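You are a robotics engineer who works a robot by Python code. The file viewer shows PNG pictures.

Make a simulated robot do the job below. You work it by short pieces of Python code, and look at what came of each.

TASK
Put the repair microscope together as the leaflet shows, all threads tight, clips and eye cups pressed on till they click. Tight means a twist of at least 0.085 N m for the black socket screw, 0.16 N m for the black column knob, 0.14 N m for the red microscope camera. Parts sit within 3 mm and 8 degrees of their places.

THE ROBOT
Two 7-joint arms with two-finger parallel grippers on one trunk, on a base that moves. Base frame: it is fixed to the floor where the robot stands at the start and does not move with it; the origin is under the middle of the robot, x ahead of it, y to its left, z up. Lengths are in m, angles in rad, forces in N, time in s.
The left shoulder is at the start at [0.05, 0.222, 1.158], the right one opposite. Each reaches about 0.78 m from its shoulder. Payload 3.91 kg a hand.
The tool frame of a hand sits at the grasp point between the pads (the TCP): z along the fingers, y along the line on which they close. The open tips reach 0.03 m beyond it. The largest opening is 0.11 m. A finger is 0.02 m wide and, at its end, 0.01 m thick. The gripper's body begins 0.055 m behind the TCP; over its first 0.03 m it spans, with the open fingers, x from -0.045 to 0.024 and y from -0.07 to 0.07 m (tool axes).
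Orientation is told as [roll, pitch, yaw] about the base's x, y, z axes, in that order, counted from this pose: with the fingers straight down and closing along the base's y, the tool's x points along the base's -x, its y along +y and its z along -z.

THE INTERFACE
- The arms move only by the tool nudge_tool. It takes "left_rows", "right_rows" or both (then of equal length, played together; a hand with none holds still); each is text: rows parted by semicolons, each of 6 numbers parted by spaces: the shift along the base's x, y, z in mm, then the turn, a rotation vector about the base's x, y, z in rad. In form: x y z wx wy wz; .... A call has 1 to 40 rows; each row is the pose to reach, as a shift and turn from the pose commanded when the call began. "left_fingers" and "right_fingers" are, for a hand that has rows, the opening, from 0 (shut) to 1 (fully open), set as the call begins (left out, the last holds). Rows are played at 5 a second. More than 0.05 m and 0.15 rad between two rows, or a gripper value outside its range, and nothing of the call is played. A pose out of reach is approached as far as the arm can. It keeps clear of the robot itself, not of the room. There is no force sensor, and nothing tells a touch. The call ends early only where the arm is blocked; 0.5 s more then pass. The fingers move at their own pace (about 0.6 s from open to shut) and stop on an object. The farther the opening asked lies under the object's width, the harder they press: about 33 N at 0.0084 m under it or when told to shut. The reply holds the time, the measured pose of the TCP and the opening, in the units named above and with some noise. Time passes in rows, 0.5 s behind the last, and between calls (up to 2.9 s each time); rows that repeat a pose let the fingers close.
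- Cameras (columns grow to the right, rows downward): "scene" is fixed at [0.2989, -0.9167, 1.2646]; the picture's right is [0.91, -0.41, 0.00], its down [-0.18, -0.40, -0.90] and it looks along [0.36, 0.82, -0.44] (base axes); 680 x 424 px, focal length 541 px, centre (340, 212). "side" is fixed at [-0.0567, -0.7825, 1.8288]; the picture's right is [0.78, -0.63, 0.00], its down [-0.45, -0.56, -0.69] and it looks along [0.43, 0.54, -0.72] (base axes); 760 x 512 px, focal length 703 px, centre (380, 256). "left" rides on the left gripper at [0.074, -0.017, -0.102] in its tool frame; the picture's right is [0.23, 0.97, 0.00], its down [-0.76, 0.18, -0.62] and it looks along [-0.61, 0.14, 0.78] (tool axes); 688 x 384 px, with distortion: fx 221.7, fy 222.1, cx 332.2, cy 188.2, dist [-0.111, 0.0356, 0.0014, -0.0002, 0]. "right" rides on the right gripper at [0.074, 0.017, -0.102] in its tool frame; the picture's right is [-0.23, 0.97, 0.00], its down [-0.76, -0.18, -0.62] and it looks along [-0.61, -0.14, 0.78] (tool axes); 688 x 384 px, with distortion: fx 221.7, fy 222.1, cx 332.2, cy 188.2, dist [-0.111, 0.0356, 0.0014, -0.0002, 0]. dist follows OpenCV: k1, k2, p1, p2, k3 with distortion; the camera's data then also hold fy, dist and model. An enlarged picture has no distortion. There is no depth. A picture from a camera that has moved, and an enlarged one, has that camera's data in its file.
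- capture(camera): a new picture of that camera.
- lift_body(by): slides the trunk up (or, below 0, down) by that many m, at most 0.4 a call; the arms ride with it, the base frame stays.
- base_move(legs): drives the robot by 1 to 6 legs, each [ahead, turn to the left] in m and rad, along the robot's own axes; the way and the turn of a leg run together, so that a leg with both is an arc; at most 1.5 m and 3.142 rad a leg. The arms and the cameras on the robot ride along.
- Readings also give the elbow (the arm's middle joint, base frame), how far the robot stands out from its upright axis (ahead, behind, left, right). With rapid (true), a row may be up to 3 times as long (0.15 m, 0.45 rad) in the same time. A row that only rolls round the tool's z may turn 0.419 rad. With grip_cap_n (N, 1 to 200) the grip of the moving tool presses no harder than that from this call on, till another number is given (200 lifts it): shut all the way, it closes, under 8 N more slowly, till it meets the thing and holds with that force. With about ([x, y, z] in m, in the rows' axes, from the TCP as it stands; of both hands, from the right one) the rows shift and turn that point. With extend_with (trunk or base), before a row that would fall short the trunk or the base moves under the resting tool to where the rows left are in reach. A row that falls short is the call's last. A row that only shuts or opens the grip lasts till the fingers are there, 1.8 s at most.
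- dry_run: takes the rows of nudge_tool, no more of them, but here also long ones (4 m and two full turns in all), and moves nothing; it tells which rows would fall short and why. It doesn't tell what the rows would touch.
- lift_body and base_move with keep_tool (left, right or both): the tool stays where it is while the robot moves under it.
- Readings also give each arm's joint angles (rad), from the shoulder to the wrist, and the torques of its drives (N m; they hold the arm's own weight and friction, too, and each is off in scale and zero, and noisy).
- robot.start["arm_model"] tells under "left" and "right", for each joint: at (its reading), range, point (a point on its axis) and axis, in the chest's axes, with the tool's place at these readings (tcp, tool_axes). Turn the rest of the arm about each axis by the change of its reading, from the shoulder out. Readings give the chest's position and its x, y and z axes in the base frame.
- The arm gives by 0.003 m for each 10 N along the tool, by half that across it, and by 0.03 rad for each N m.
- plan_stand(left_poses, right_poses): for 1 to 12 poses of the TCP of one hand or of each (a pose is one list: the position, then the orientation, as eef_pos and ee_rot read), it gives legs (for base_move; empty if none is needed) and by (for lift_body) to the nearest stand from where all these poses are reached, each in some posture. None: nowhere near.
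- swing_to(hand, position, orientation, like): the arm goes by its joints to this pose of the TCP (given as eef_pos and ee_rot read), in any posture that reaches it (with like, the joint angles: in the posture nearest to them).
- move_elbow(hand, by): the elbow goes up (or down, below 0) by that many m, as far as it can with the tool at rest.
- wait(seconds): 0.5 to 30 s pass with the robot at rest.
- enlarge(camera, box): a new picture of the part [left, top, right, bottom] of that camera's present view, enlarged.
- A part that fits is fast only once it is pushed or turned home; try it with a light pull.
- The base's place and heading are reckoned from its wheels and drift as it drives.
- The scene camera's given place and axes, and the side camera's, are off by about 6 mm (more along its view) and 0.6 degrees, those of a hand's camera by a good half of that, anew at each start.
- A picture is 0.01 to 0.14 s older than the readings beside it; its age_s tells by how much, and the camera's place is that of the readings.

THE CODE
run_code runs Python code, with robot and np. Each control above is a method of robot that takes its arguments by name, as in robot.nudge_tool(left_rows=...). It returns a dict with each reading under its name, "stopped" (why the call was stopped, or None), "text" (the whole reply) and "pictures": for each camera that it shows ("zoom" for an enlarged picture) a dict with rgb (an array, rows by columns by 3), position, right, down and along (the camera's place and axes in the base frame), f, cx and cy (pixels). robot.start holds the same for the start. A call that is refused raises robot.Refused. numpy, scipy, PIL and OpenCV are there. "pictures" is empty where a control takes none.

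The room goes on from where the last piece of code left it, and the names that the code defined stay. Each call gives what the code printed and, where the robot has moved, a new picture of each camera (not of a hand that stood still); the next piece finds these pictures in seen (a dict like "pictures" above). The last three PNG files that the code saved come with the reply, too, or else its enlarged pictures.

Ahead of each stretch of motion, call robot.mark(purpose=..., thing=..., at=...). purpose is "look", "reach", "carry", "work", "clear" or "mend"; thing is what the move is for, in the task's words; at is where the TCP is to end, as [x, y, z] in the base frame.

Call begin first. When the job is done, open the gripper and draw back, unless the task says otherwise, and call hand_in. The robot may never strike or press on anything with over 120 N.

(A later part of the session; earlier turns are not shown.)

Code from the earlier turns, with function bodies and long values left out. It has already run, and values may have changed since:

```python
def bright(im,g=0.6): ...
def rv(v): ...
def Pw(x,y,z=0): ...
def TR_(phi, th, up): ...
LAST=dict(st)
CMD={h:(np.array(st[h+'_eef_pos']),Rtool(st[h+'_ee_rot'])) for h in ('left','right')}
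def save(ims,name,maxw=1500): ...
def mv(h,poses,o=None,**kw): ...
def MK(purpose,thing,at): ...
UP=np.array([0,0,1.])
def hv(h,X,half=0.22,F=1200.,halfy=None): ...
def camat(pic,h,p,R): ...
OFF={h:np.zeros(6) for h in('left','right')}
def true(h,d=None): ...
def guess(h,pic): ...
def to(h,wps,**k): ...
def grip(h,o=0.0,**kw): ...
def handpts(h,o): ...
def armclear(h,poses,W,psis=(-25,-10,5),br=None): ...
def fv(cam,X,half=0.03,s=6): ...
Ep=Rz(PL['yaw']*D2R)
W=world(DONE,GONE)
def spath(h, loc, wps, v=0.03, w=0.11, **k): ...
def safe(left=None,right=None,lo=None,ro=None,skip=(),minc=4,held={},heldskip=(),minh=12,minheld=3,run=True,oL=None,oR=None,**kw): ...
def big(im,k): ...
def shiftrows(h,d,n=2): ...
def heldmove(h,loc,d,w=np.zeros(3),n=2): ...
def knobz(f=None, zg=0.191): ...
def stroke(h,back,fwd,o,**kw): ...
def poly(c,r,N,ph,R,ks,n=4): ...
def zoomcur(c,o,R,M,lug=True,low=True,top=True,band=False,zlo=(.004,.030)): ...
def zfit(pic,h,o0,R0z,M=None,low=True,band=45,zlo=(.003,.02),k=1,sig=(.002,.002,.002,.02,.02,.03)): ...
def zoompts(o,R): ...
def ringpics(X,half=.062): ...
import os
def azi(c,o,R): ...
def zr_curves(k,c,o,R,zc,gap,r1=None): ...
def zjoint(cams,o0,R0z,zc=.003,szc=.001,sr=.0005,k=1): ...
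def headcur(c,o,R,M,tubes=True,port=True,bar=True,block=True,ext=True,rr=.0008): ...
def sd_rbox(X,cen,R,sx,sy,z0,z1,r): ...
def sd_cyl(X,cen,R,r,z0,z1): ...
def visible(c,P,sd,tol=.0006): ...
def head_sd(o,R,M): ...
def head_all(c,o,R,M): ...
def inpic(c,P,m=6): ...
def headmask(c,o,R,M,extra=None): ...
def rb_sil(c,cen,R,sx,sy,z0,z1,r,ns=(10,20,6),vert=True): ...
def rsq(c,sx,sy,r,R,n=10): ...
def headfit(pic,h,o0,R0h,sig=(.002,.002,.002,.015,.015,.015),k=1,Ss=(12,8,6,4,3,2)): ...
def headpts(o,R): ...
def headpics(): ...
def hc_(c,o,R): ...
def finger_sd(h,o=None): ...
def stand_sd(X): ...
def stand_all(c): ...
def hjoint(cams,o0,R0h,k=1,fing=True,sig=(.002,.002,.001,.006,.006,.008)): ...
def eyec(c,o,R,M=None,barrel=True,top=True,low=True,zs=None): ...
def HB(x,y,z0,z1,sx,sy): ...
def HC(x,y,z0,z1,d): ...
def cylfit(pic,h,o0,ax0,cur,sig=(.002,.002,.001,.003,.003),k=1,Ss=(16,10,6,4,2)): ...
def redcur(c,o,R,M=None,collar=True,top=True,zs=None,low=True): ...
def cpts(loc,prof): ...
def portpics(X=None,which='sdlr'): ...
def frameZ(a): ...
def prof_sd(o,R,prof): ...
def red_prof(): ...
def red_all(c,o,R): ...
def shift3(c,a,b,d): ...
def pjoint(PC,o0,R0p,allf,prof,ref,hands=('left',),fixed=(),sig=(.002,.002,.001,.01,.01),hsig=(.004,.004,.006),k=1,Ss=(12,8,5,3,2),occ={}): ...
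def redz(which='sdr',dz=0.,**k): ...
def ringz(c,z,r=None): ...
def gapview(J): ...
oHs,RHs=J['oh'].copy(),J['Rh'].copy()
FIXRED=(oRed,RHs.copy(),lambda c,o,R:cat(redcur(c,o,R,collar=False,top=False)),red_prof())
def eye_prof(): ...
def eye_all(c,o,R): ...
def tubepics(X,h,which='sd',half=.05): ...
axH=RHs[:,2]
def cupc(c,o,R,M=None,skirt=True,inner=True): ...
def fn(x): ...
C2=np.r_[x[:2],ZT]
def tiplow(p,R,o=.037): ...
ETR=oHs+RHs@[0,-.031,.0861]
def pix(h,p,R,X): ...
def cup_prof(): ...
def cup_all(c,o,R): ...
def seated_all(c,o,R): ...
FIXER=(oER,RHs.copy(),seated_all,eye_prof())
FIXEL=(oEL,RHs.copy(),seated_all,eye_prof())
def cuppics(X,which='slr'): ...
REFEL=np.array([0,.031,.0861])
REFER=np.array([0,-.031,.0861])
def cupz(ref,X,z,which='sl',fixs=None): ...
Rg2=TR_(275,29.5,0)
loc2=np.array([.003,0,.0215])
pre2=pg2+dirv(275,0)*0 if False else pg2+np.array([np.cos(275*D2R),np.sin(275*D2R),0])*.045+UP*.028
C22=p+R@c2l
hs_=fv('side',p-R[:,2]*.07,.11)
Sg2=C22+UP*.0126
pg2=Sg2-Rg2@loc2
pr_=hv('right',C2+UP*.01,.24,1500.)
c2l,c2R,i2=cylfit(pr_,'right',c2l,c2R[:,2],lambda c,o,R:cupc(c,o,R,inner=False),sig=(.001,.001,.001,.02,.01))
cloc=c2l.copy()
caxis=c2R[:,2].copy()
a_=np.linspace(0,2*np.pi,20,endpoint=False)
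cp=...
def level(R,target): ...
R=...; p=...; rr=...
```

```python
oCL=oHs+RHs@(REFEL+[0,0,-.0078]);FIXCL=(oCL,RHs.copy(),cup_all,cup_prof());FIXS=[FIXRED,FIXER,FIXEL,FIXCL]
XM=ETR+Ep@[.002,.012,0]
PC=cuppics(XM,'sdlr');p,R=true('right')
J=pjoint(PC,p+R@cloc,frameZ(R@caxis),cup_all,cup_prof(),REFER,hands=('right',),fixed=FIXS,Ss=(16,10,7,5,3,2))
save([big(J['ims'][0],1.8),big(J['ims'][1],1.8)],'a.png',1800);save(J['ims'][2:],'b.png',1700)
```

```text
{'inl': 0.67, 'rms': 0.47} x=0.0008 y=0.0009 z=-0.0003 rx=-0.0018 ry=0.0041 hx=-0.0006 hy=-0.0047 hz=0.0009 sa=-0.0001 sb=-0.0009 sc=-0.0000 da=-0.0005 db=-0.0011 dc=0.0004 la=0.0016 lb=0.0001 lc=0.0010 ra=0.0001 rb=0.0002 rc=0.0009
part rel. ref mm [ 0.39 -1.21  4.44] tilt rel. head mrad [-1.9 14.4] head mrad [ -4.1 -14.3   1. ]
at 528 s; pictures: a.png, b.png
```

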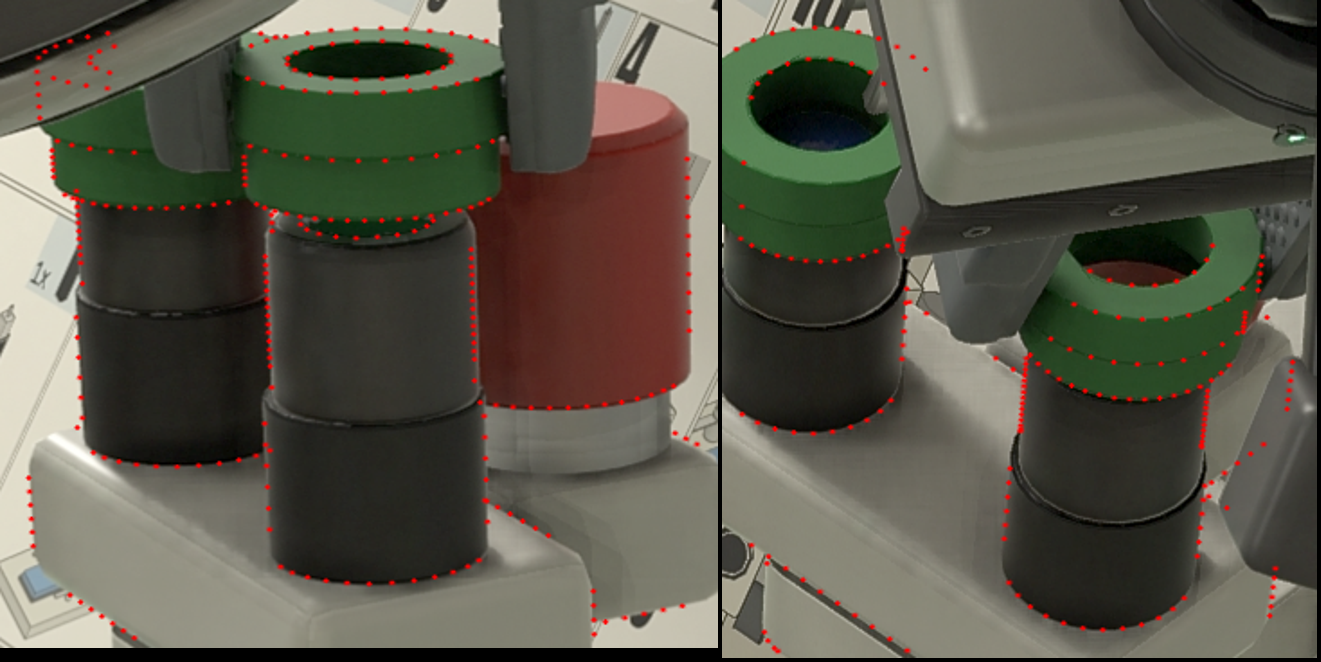

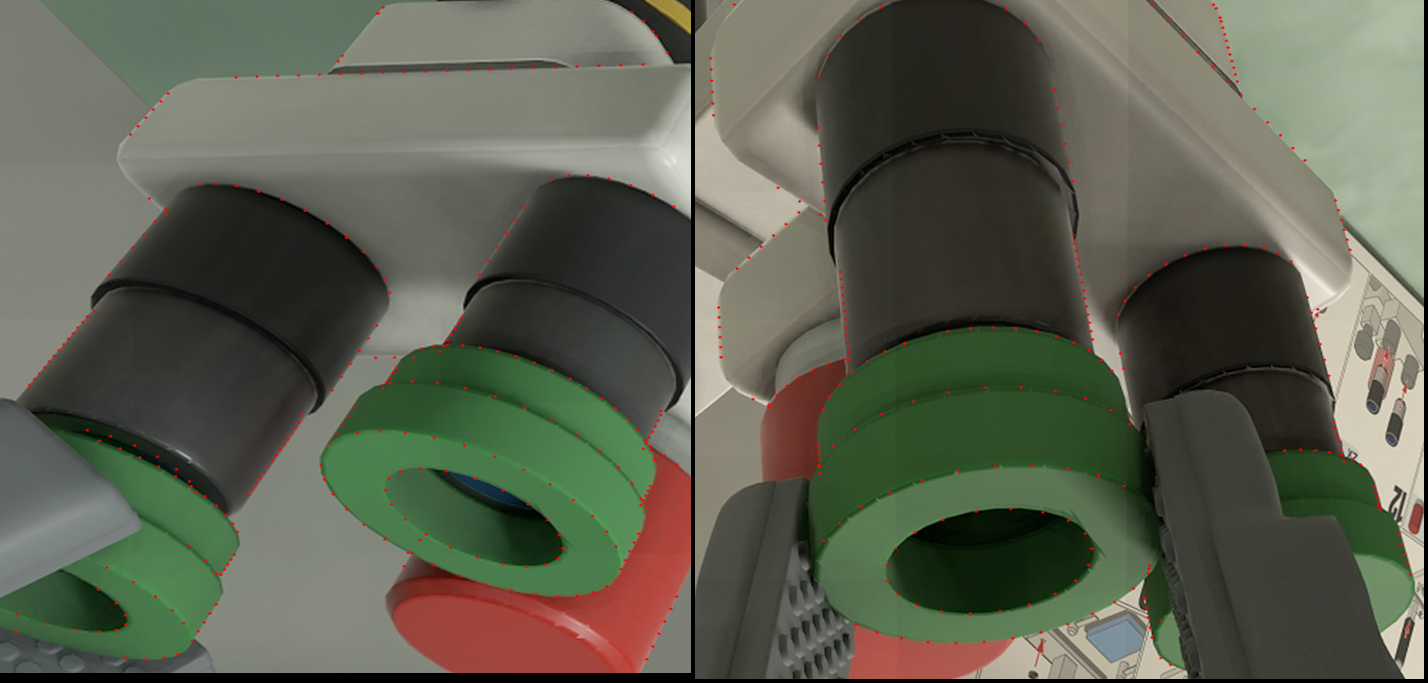

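```python
MK('carry','eye cup',true('right')[0]-UP*.012)
mv('right',heldmove('right',cloc,Ep@[-.0001,.0010,-.0034],Ep@[.001,-.009,0],2))
PC=cuppics(XM,'sdlr');p,R=true('right')
J=pjoint(PC,p+R@cloc+Ep@[.0008,.0009,-.0003],frameZ(R@caxis),cup_all,cup_prof(),REFER,hands=('right',),fixed=FIXS,Ss=(14,10,7,5,3,2))
save([big(J['ims'][0],1.8),J['ims'][2]],'a.png',1800)
```

```text
t=528.3 right pos [ 0.5831 -0.2109  1.0953] err mm [ 0.7 -0.2  0.2] mrad [2. 1. 2.] open 0.0357 q [ 1.97  1.1  -1.61  2.26  1.86 -1.18  0.09] tau [6.68, -1.4, 6.01, -0.67, 0.01, 0.54, 0.03]
{'inl': 0.68, 'rms': 0.48} x=-0.0004 y=0.0001 z=0.0005 rx=-0.0030 ry=0.0036 hx=-0.0007 hy=-0.0048 hz=0.0011 sa=-0.0002 sb=-0.0009 sc=0.0000 da=-0.0005 db=-0.0011 dc=0.0004 la=0.0016 lb=0.0001 lc=0.0010 ra=0.0004 rb=0.0005 rc=0.0007
part rel. ref mm [1.3  0.25 1.56] tilt rel. head mrad [0.4 2.3] head mrad [ -4.2 -14.4   1.1]
at 528 s; pictures: scene, side, a.png
```

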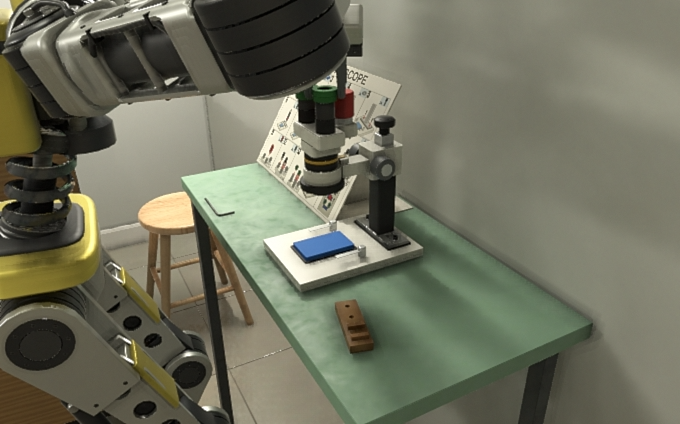

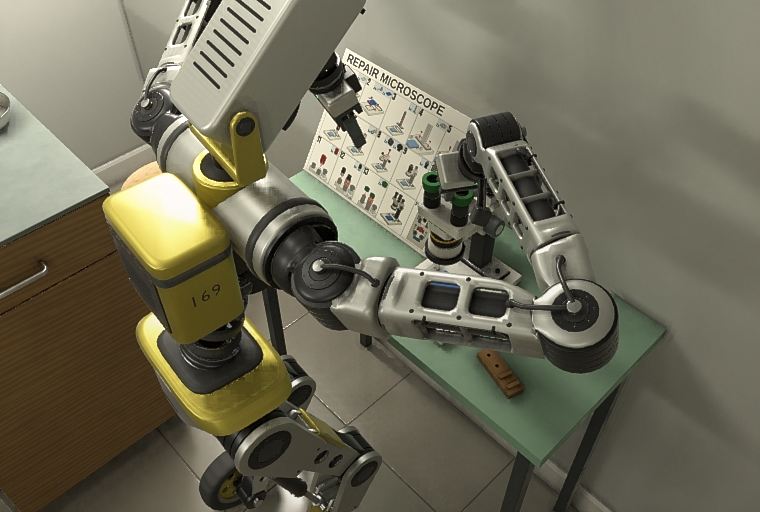

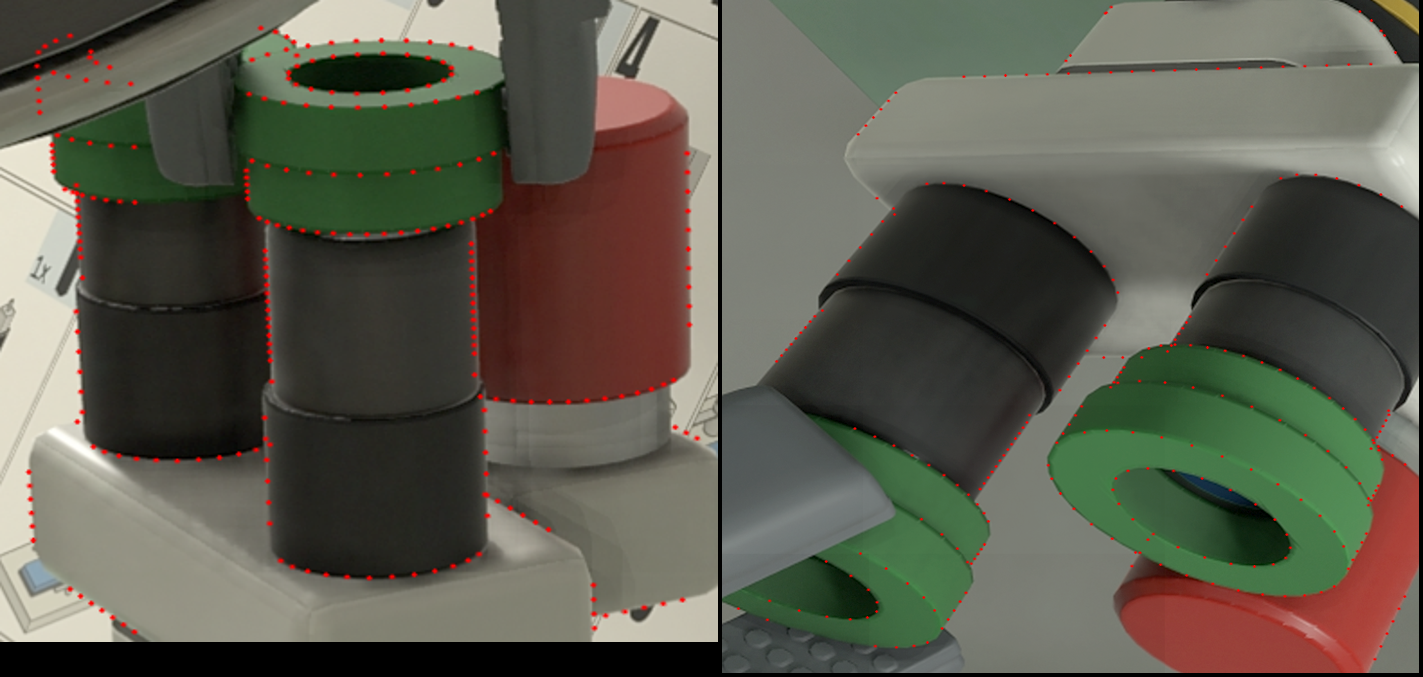

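```python
mv('right',shiftrows('right',Ep@[-.0007,-.0001,-.0011],1))
PC=cuppics(XM,'sdlr');p,R=true('right')
J=pjoint(PC,p+R@cloc+Ep@[.0004,.0009,.0002],frameZ(R@caxis),cup_all,cup_prof(),REFER,hands=('right',),fixed=FIXS,Ss=(14,10,7,5,3,2))
save([big(J['ims'][0],1.8),J['ims'][2]],'a.png',1800)
```

```text
t=528.6 right pos [ 0.582  -0.2106  1.0952] err mm [0.3 0.3 1.2] mrad [ 5. -1.  0.] open 0.0357 q [ 1.97  1.1  -1.61  2.26  1.85 -1.18  0.1 ] tau [6.56, -0.96, 5.58, -0.67, 0.05, 0.53, 0.12]
{'inl': 0.69, 'rms': 0.49} x=-0.0001 y=-0.0000 z=0.0000 rx=-0.0027 ry=0.0065 hx=-0.0006 hy=-0.0049 hz=0.0013 sa=-0.0002 sb=-0.0009 sc=-0.0001 da=-0.0005 db=-0.0011 dc=0.0003 la=0.0016 lb=0.0001 lc=0.0011 ra=0.0005 rb=0.0004 rc=0.0008
part rel. ref mm [0.52 0.78 0.67] tilt rel. head mrad [2. 4.] head mrad [ -4.1 -14.4   1.3]
at 529 s; pictures: scene, side, a.png
```

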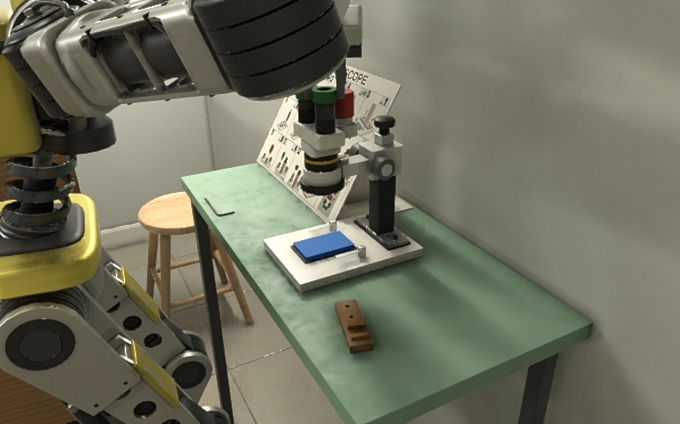

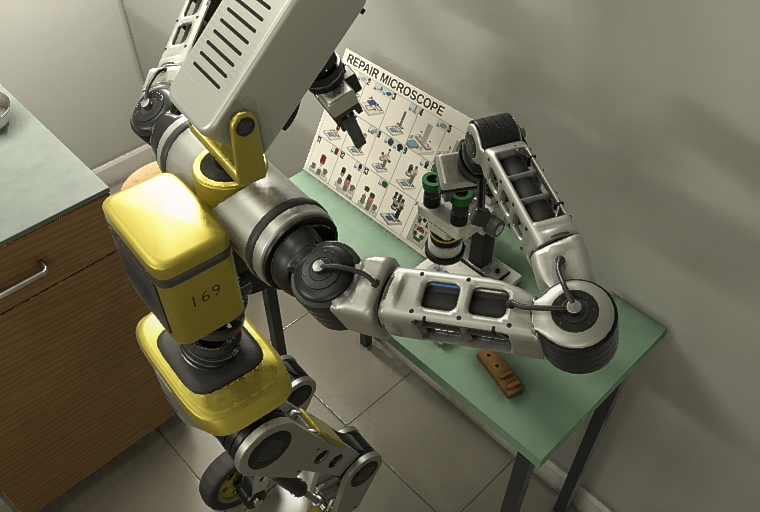

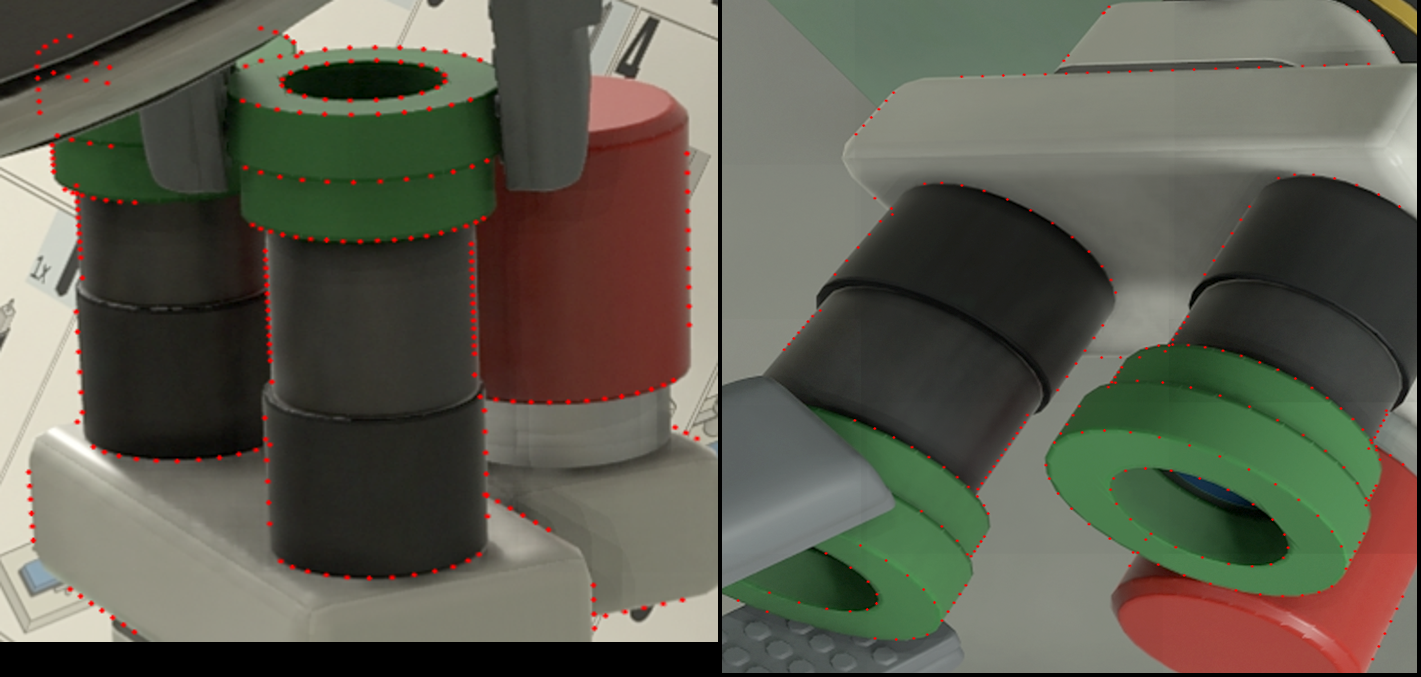

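```python
tau0=np.array(LAST['right_joint torques']);p0c,R0c=CMD['right'];zc0=p0c.copy();dep0=J['d'][2];axH=J['Rh'][:,2]
MK('work','eye cup',true('right')[0]-UP*.009)
mv('right',[(p0c+Ep@[-.0001,-.0005,0]-axH*d,R0c) for d in(.001,.003,.0056)])
J=cupz(REFER,XM,-.0045,'sdl')
save([big(J['ims'][0],1.8),J['ims'][2]],'a.png',1800)
```

```text
t=529.5 right pos [ 0.5818 -0.2129  1.0894] err mm [ 0.  -1.5  1. ] mrad [4. 1. 4.] open 0.0357 q [ 1.96  1.11 -1.61  2.27  1.84 -1.17  0.1 ] tau [6.56, -0.92, 5.64, -0.64, 0.03, 0.53, 0.12]
force [-0.   0.1 -0.1] cmd depth -4.93
{'inl': 0.7, 'rms': 0.46} x=0.0001 y=-0.0000 z=-0.0009 rx=-0.0002 ry=-0.0008 hx=-0.0010 hy=-0.0049 hz=-0.0005 sa=-0.0001 sb=-0.0009 sc=0.0000 da=-0.0004 db=-0.0011 dc=0.0000 la=0.0017 lb=0.0001 lc=0.0009
part rel. ref mm [ 0.04  0.   -5.43] tilt rel. head mrad [0.8 4.1] head mrad [ -4.5 -14.4  -0.4]
at 530 s; pictures: scene, right, side, a.png
```

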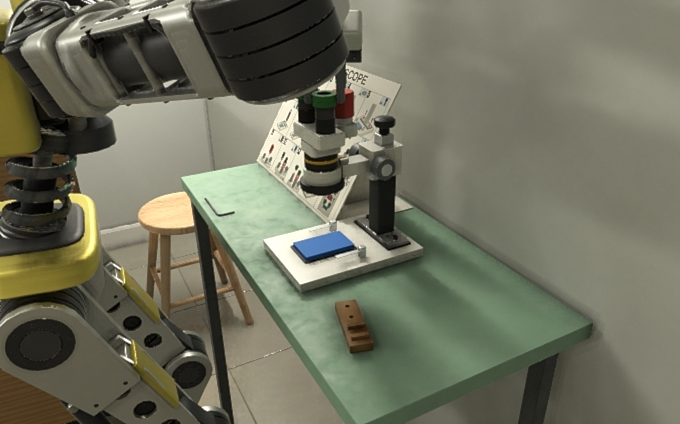

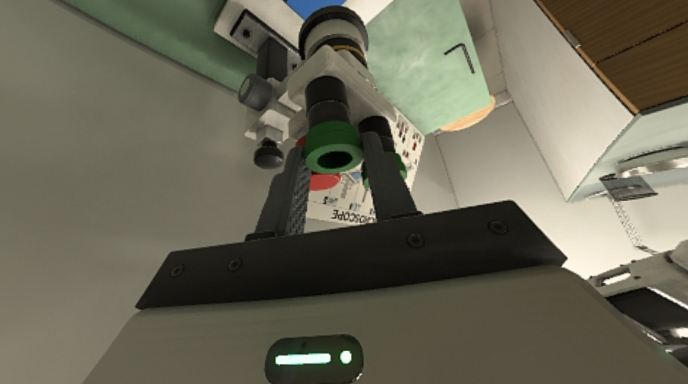

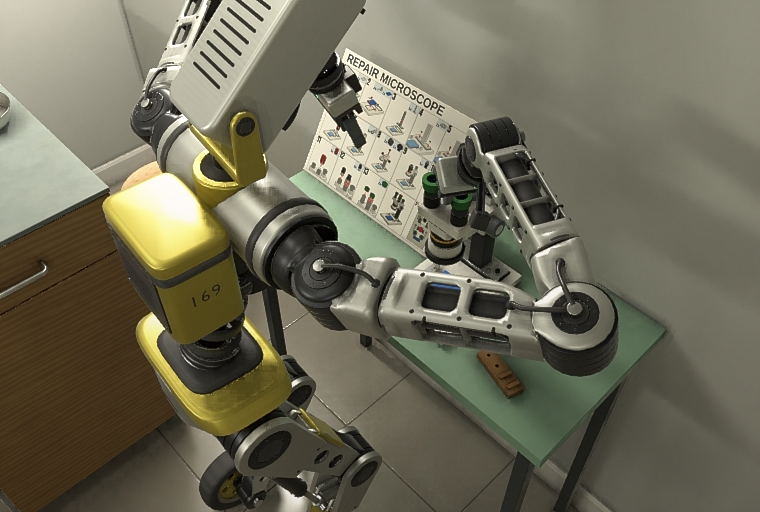

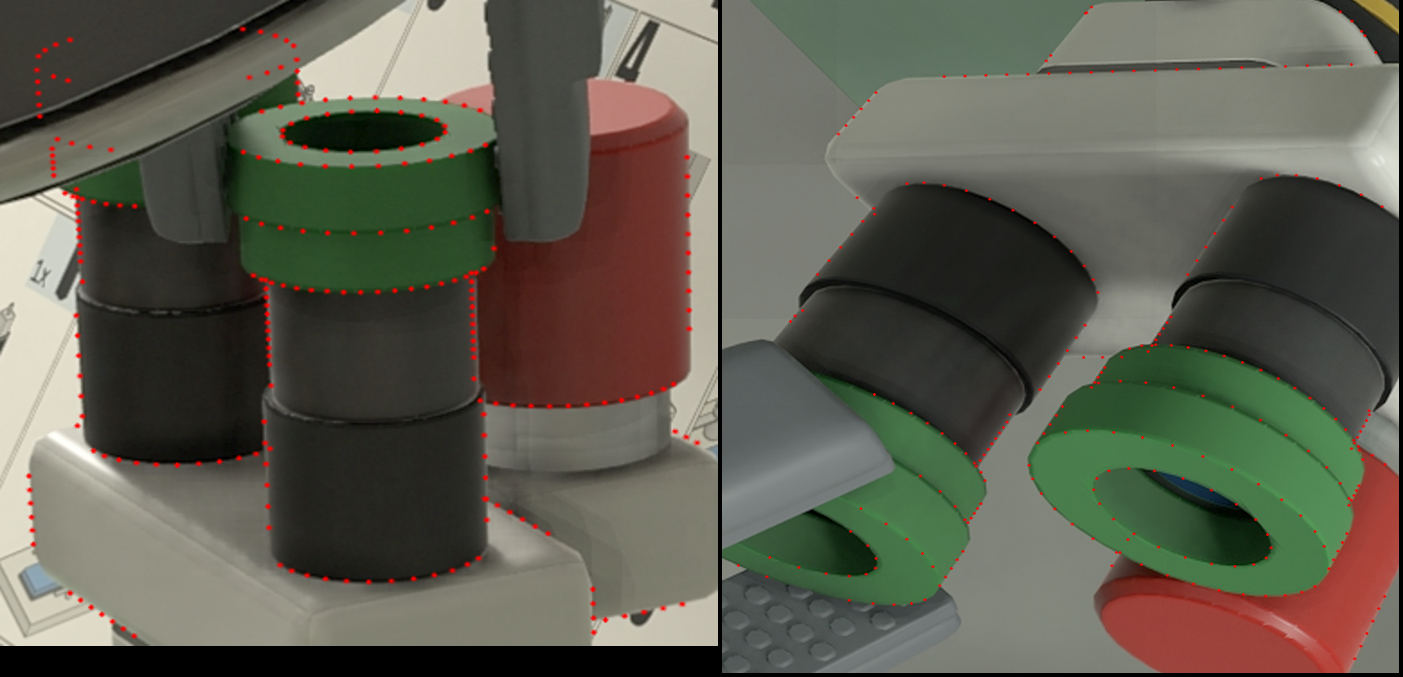

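```python
p0c,R0c=CMD['right']
mv('right',[(p0c-axH*d,R0c) for d in(.0025,.005,.007,.0085)])
J=cupz(REFER,XM,-.0078,'sdl')
save([big(J['ims'][0],1.8),J['ims'][2]],'a.png',1800)
```

```text
t=530.6 right pos [ 0.5809 -0.2122  1.0856] err mm [-1.  -0.8  5.7] mrad [ 9. -4.  2.] open 0.0357 q [ 1.94  1.11 -1.61  2.28  1.82 -1.16  0.09] tau [2.89, -2.04, 2.17, 0.01, -0.21, -0.25, 0.0]
force [-2.9 -1.8 12.3] cmd depth -13.43
{'inl': 0.72, 'rms': 0.47} x=0.0003 y=-0.0001 z=-0.0002 rx=0.0017 ry=-0.0057 hx=0.0016 hy=-0.0086 hz=-0.0012 sa=0.0002 sb=-0.0014 sc=0.0002 da=-0.0002 db=-0.0016 dc=0.0001 la=0.0015 lb=0.0005 lc=-0.0003
part rel. ref mm [ 0.19 -0.12 -7.99] tilt rel. head mrad [0.1 2.9] head mrad [ -1.9 -18.2  -1.2]
at 531 s; pictures: scene, right, side, a.png
```

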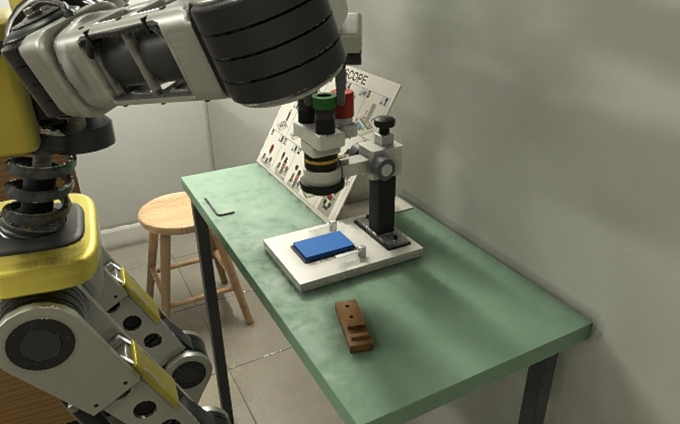

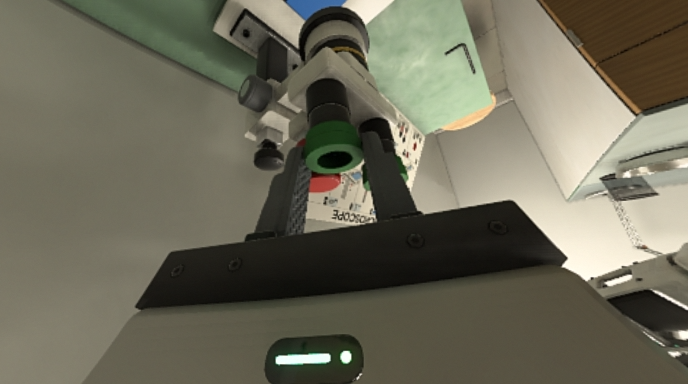

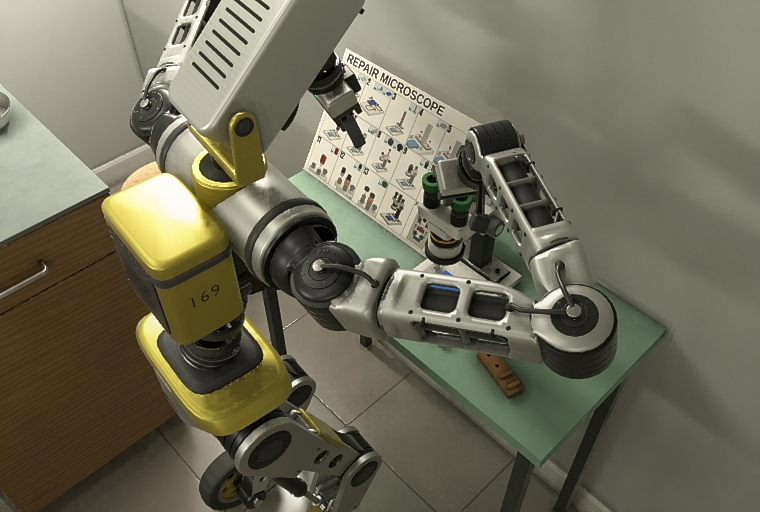

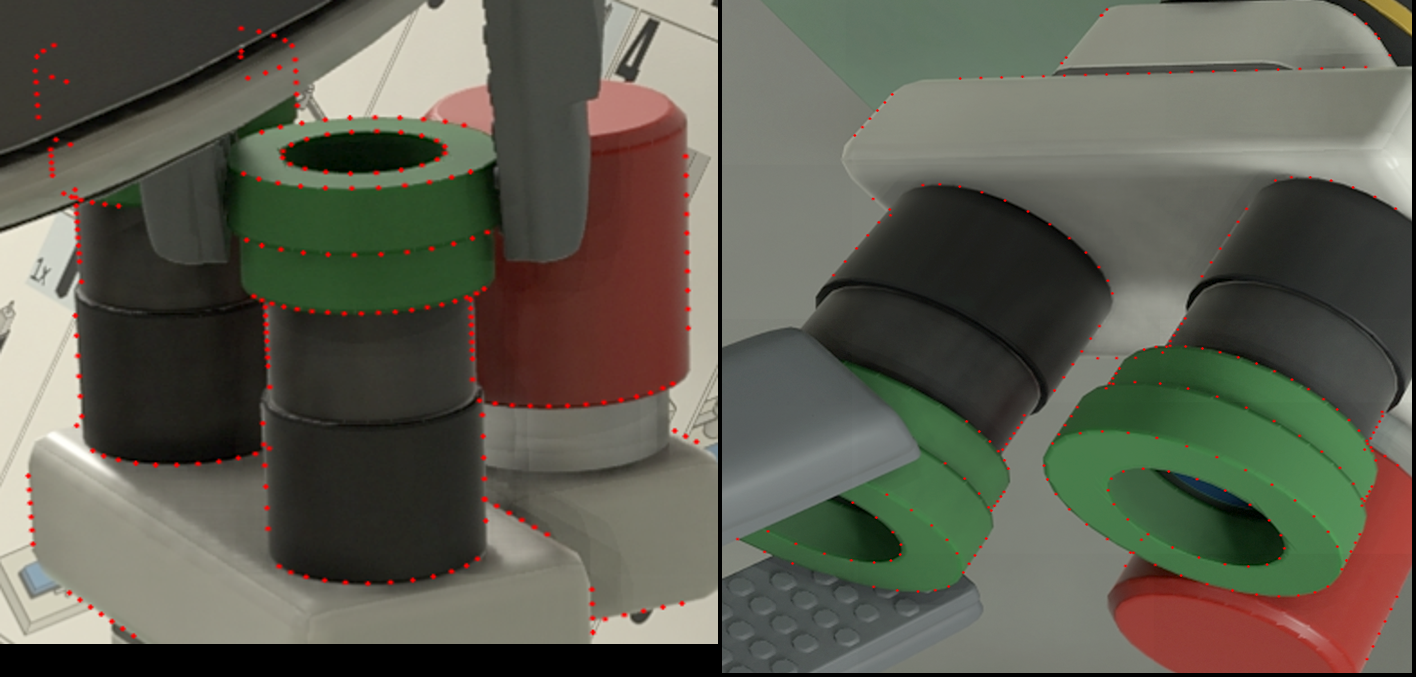

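```python
p0c,R0c=CMD['right']
mv('right',[(p0c-axH*d,R0c) for d in(.0032,.0032,-.002,-.007,-.0092)])
J=cupz(REFER,XM,-.0048,'sdl')
save([big(bright(J['PC']['s']['rgb']),1.8),bright(J['PC']['l']['rgb'])],'a.png',1800)
```

```text
t=531.9 right pos [ 0.5818 -0.2116  1.0884] err mm [ 0.  -0.2 -0.7] mrad [ 1.  0. -0.] open 0.0357 q [ 1.99  1.11 -1.64  2.27  1.85 -1.16  0.09] tau [7.36, -1.95, 5.9, -1.14, 0.14, 0.44, 0.05]
force [ 0.6  0.7 -1.5] cmd depth -4.23
{'inl': 0.73, 'rms': 0.43} x=0.0001 y=-0.0001 z=-0.0003 rx=-0.0047 ry=0.0036 hx=0.0016 hy=-0.0065 hz=-0.0011 sa=-0.0002 sb=-0.0010 sc=0.0003 da=-0.0005 db=-0.0013 dc=0.0001 la=0.0018 lb=-0.0004 lc=0.0003
part rel. ref mm [ 0.05 -0.1  -5.1 ] tilt rel. head mrad [-6.3 10. ] head mrad [ -1.9 -16.1  -1.1]
at 532 s; pictures: scene, right, side, a.png
```

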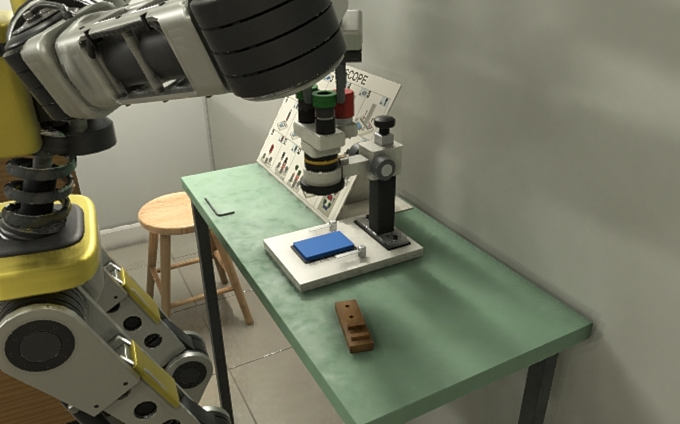

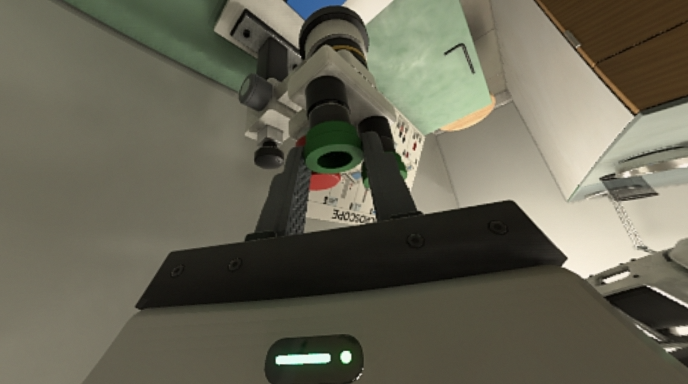

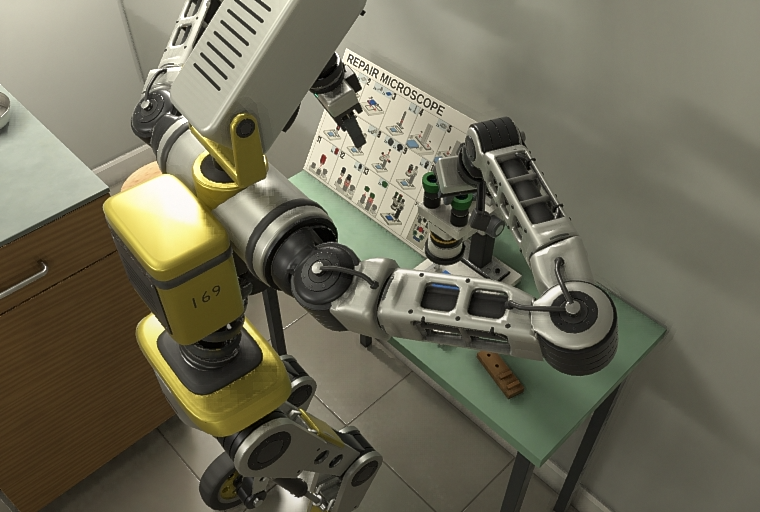

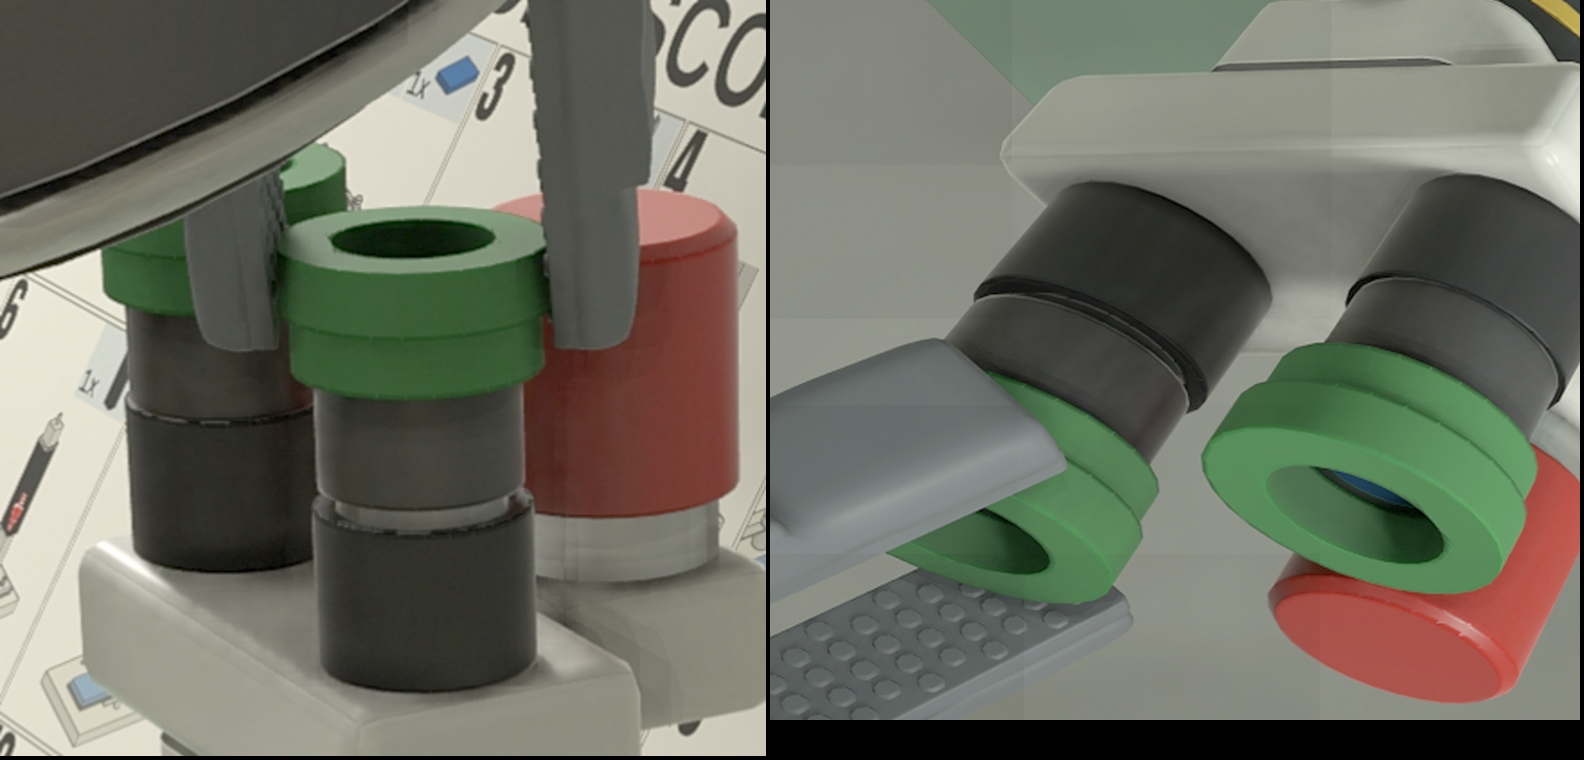

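```python
p0c,R0c=CMD['right']
mv('right',[(p0c-axH*d,R0c) for d in(.0025,.0042)])
J=cupz(REFER,XM,-.0078,'sdl')
W['A_cupR']=HC(0,-.031,.078,.0952,.037)
p0,R=true('right');pe=np.array([.555,-.295,1.175])
rr=[CMD['right']]+to('right',[(p0-R[:,2]*.035,R),(pe,R)],v=.03)
MK('clear','eye cup',pe)
if J['d'][2]<-.0074: ok=safe(right=rr,ro=.05,skip=('A_eyeR','A_cupR'),minc=4)
print(LAST['right_elbow'])
```

```text
t=532.6 right pos [ 0.5819 -0.2116  1.0867] err mm [ 0.1 -0.2  1.8] mrad [2. 1. 5.] open 0.0357 q [ 1.98  1.11 -1.65  2.28  1.84 -1.16  0.09] tau [6.15, -1.23, 5.52, -0.41, 0.06, 0.42, 0.1]
force [ 0.2 -0.   0.7] cmd depth -8.43
{'inl': 0.71, 'rms': 0.45} x=0.0003 y=0.0000 z=-0.0001 rx=-0.0039 ry=0.0018 hx=0.0011 hy=-0.0063 hz=-0.0003 sa=-0.0001 sb=-0.0010 sc=0.0002 da=-0.0004 db=-0.0012 dc=0.0000 la=0.0017 lb=-0.0004 lc=0.0003
part rel. ref mm [ 0.2   0.03 -7.89] tilt rel. head mrad [-4.9  8.1] head mrad [ -2.4 -15.9  -0.3]
right 8 rows; clear 17.2 ('tip', 'A_red') row 0.5; 
hands 155 row 1; every row is in reach
t=534.8 right pos [ 0.5548 -0.2964  1.176 ] err mm [ 0.1 -1.1  1.3] mrad [-1.  3.  2.] open 0.0506 q [ 2.13  1.32 -1.46  2.15  2.14 -1.51 -0.12] tau [5.11, -3.58, 5.15, -1.53, 0.18, 0.42, 0.07]
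[0.3495, -0.5767, 1.2088]
at 535 s; pictures: scene, right, side, 2436_zoom.png, 2437_zoom.png, 2438_zoom.png
```

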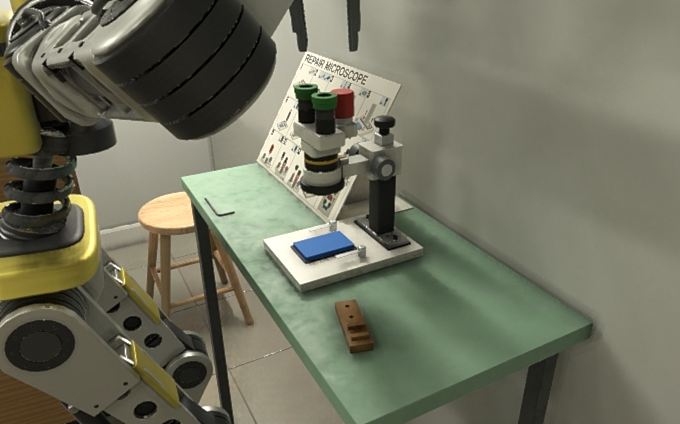

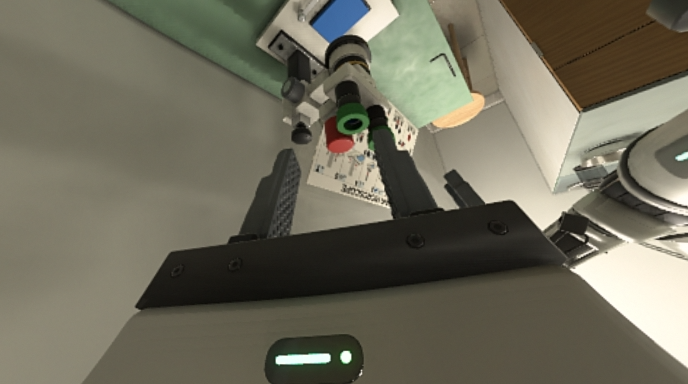

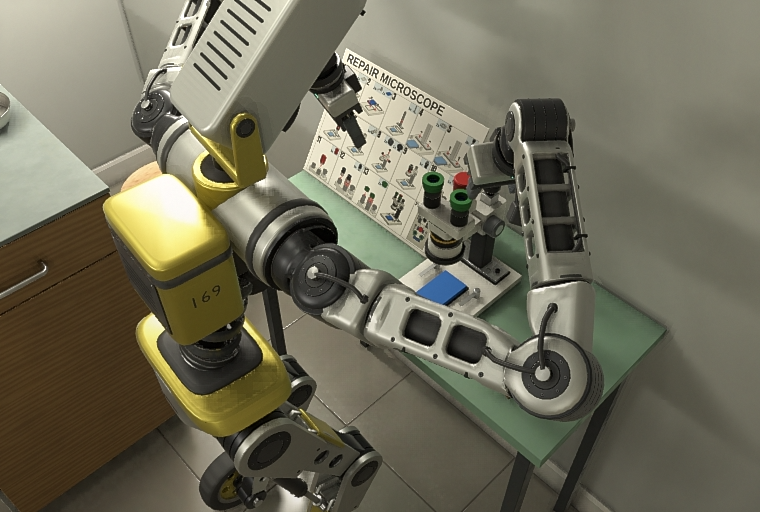

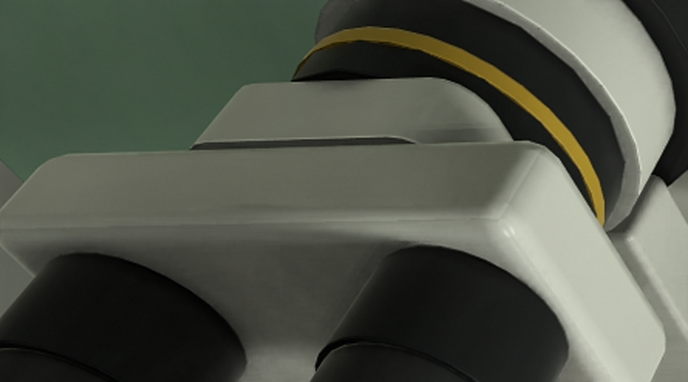

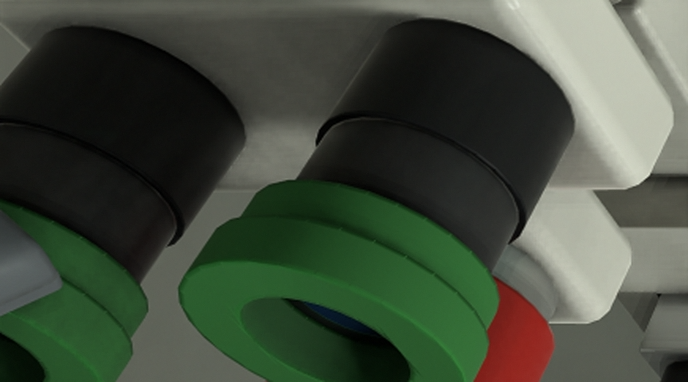

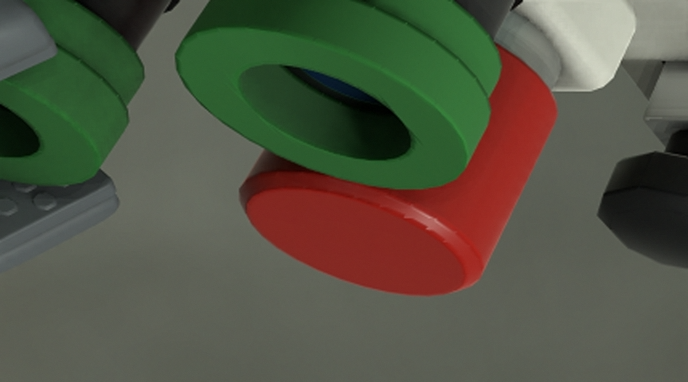

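```python
fs_=fv('scene',Pw(.01,0,.13),.175,4)
save([bright(fs_['rgb'])],'a.png',1700)
KN=Pw(.056,0,.1433)
kl=camat(hv('left',KN+Ep@[0,.02,0],.17,2600.,.15),'left',*true('left'));kr=camat(hv('right',KN+Ep@[0,-.02,0],.17,2600.,.15),'right',*true('right'))
save([bright(kl['rgb'][::-1,::-1].copy()),bright(kr['rgb'][::-1,::-1].copy())],'b.png',1900)
fb=fv('scene',Pw(0,0,.005),.135,6)
save([bright(fb['rgb'])[250:-280]],'c.png',1700)
print([os.path.getsize(f) for f in('a.png','b.png','c.png')])
```

```text
[799156, 1164786, 388111]
at 535 s; pictures: a.png, b.png, c.png
```

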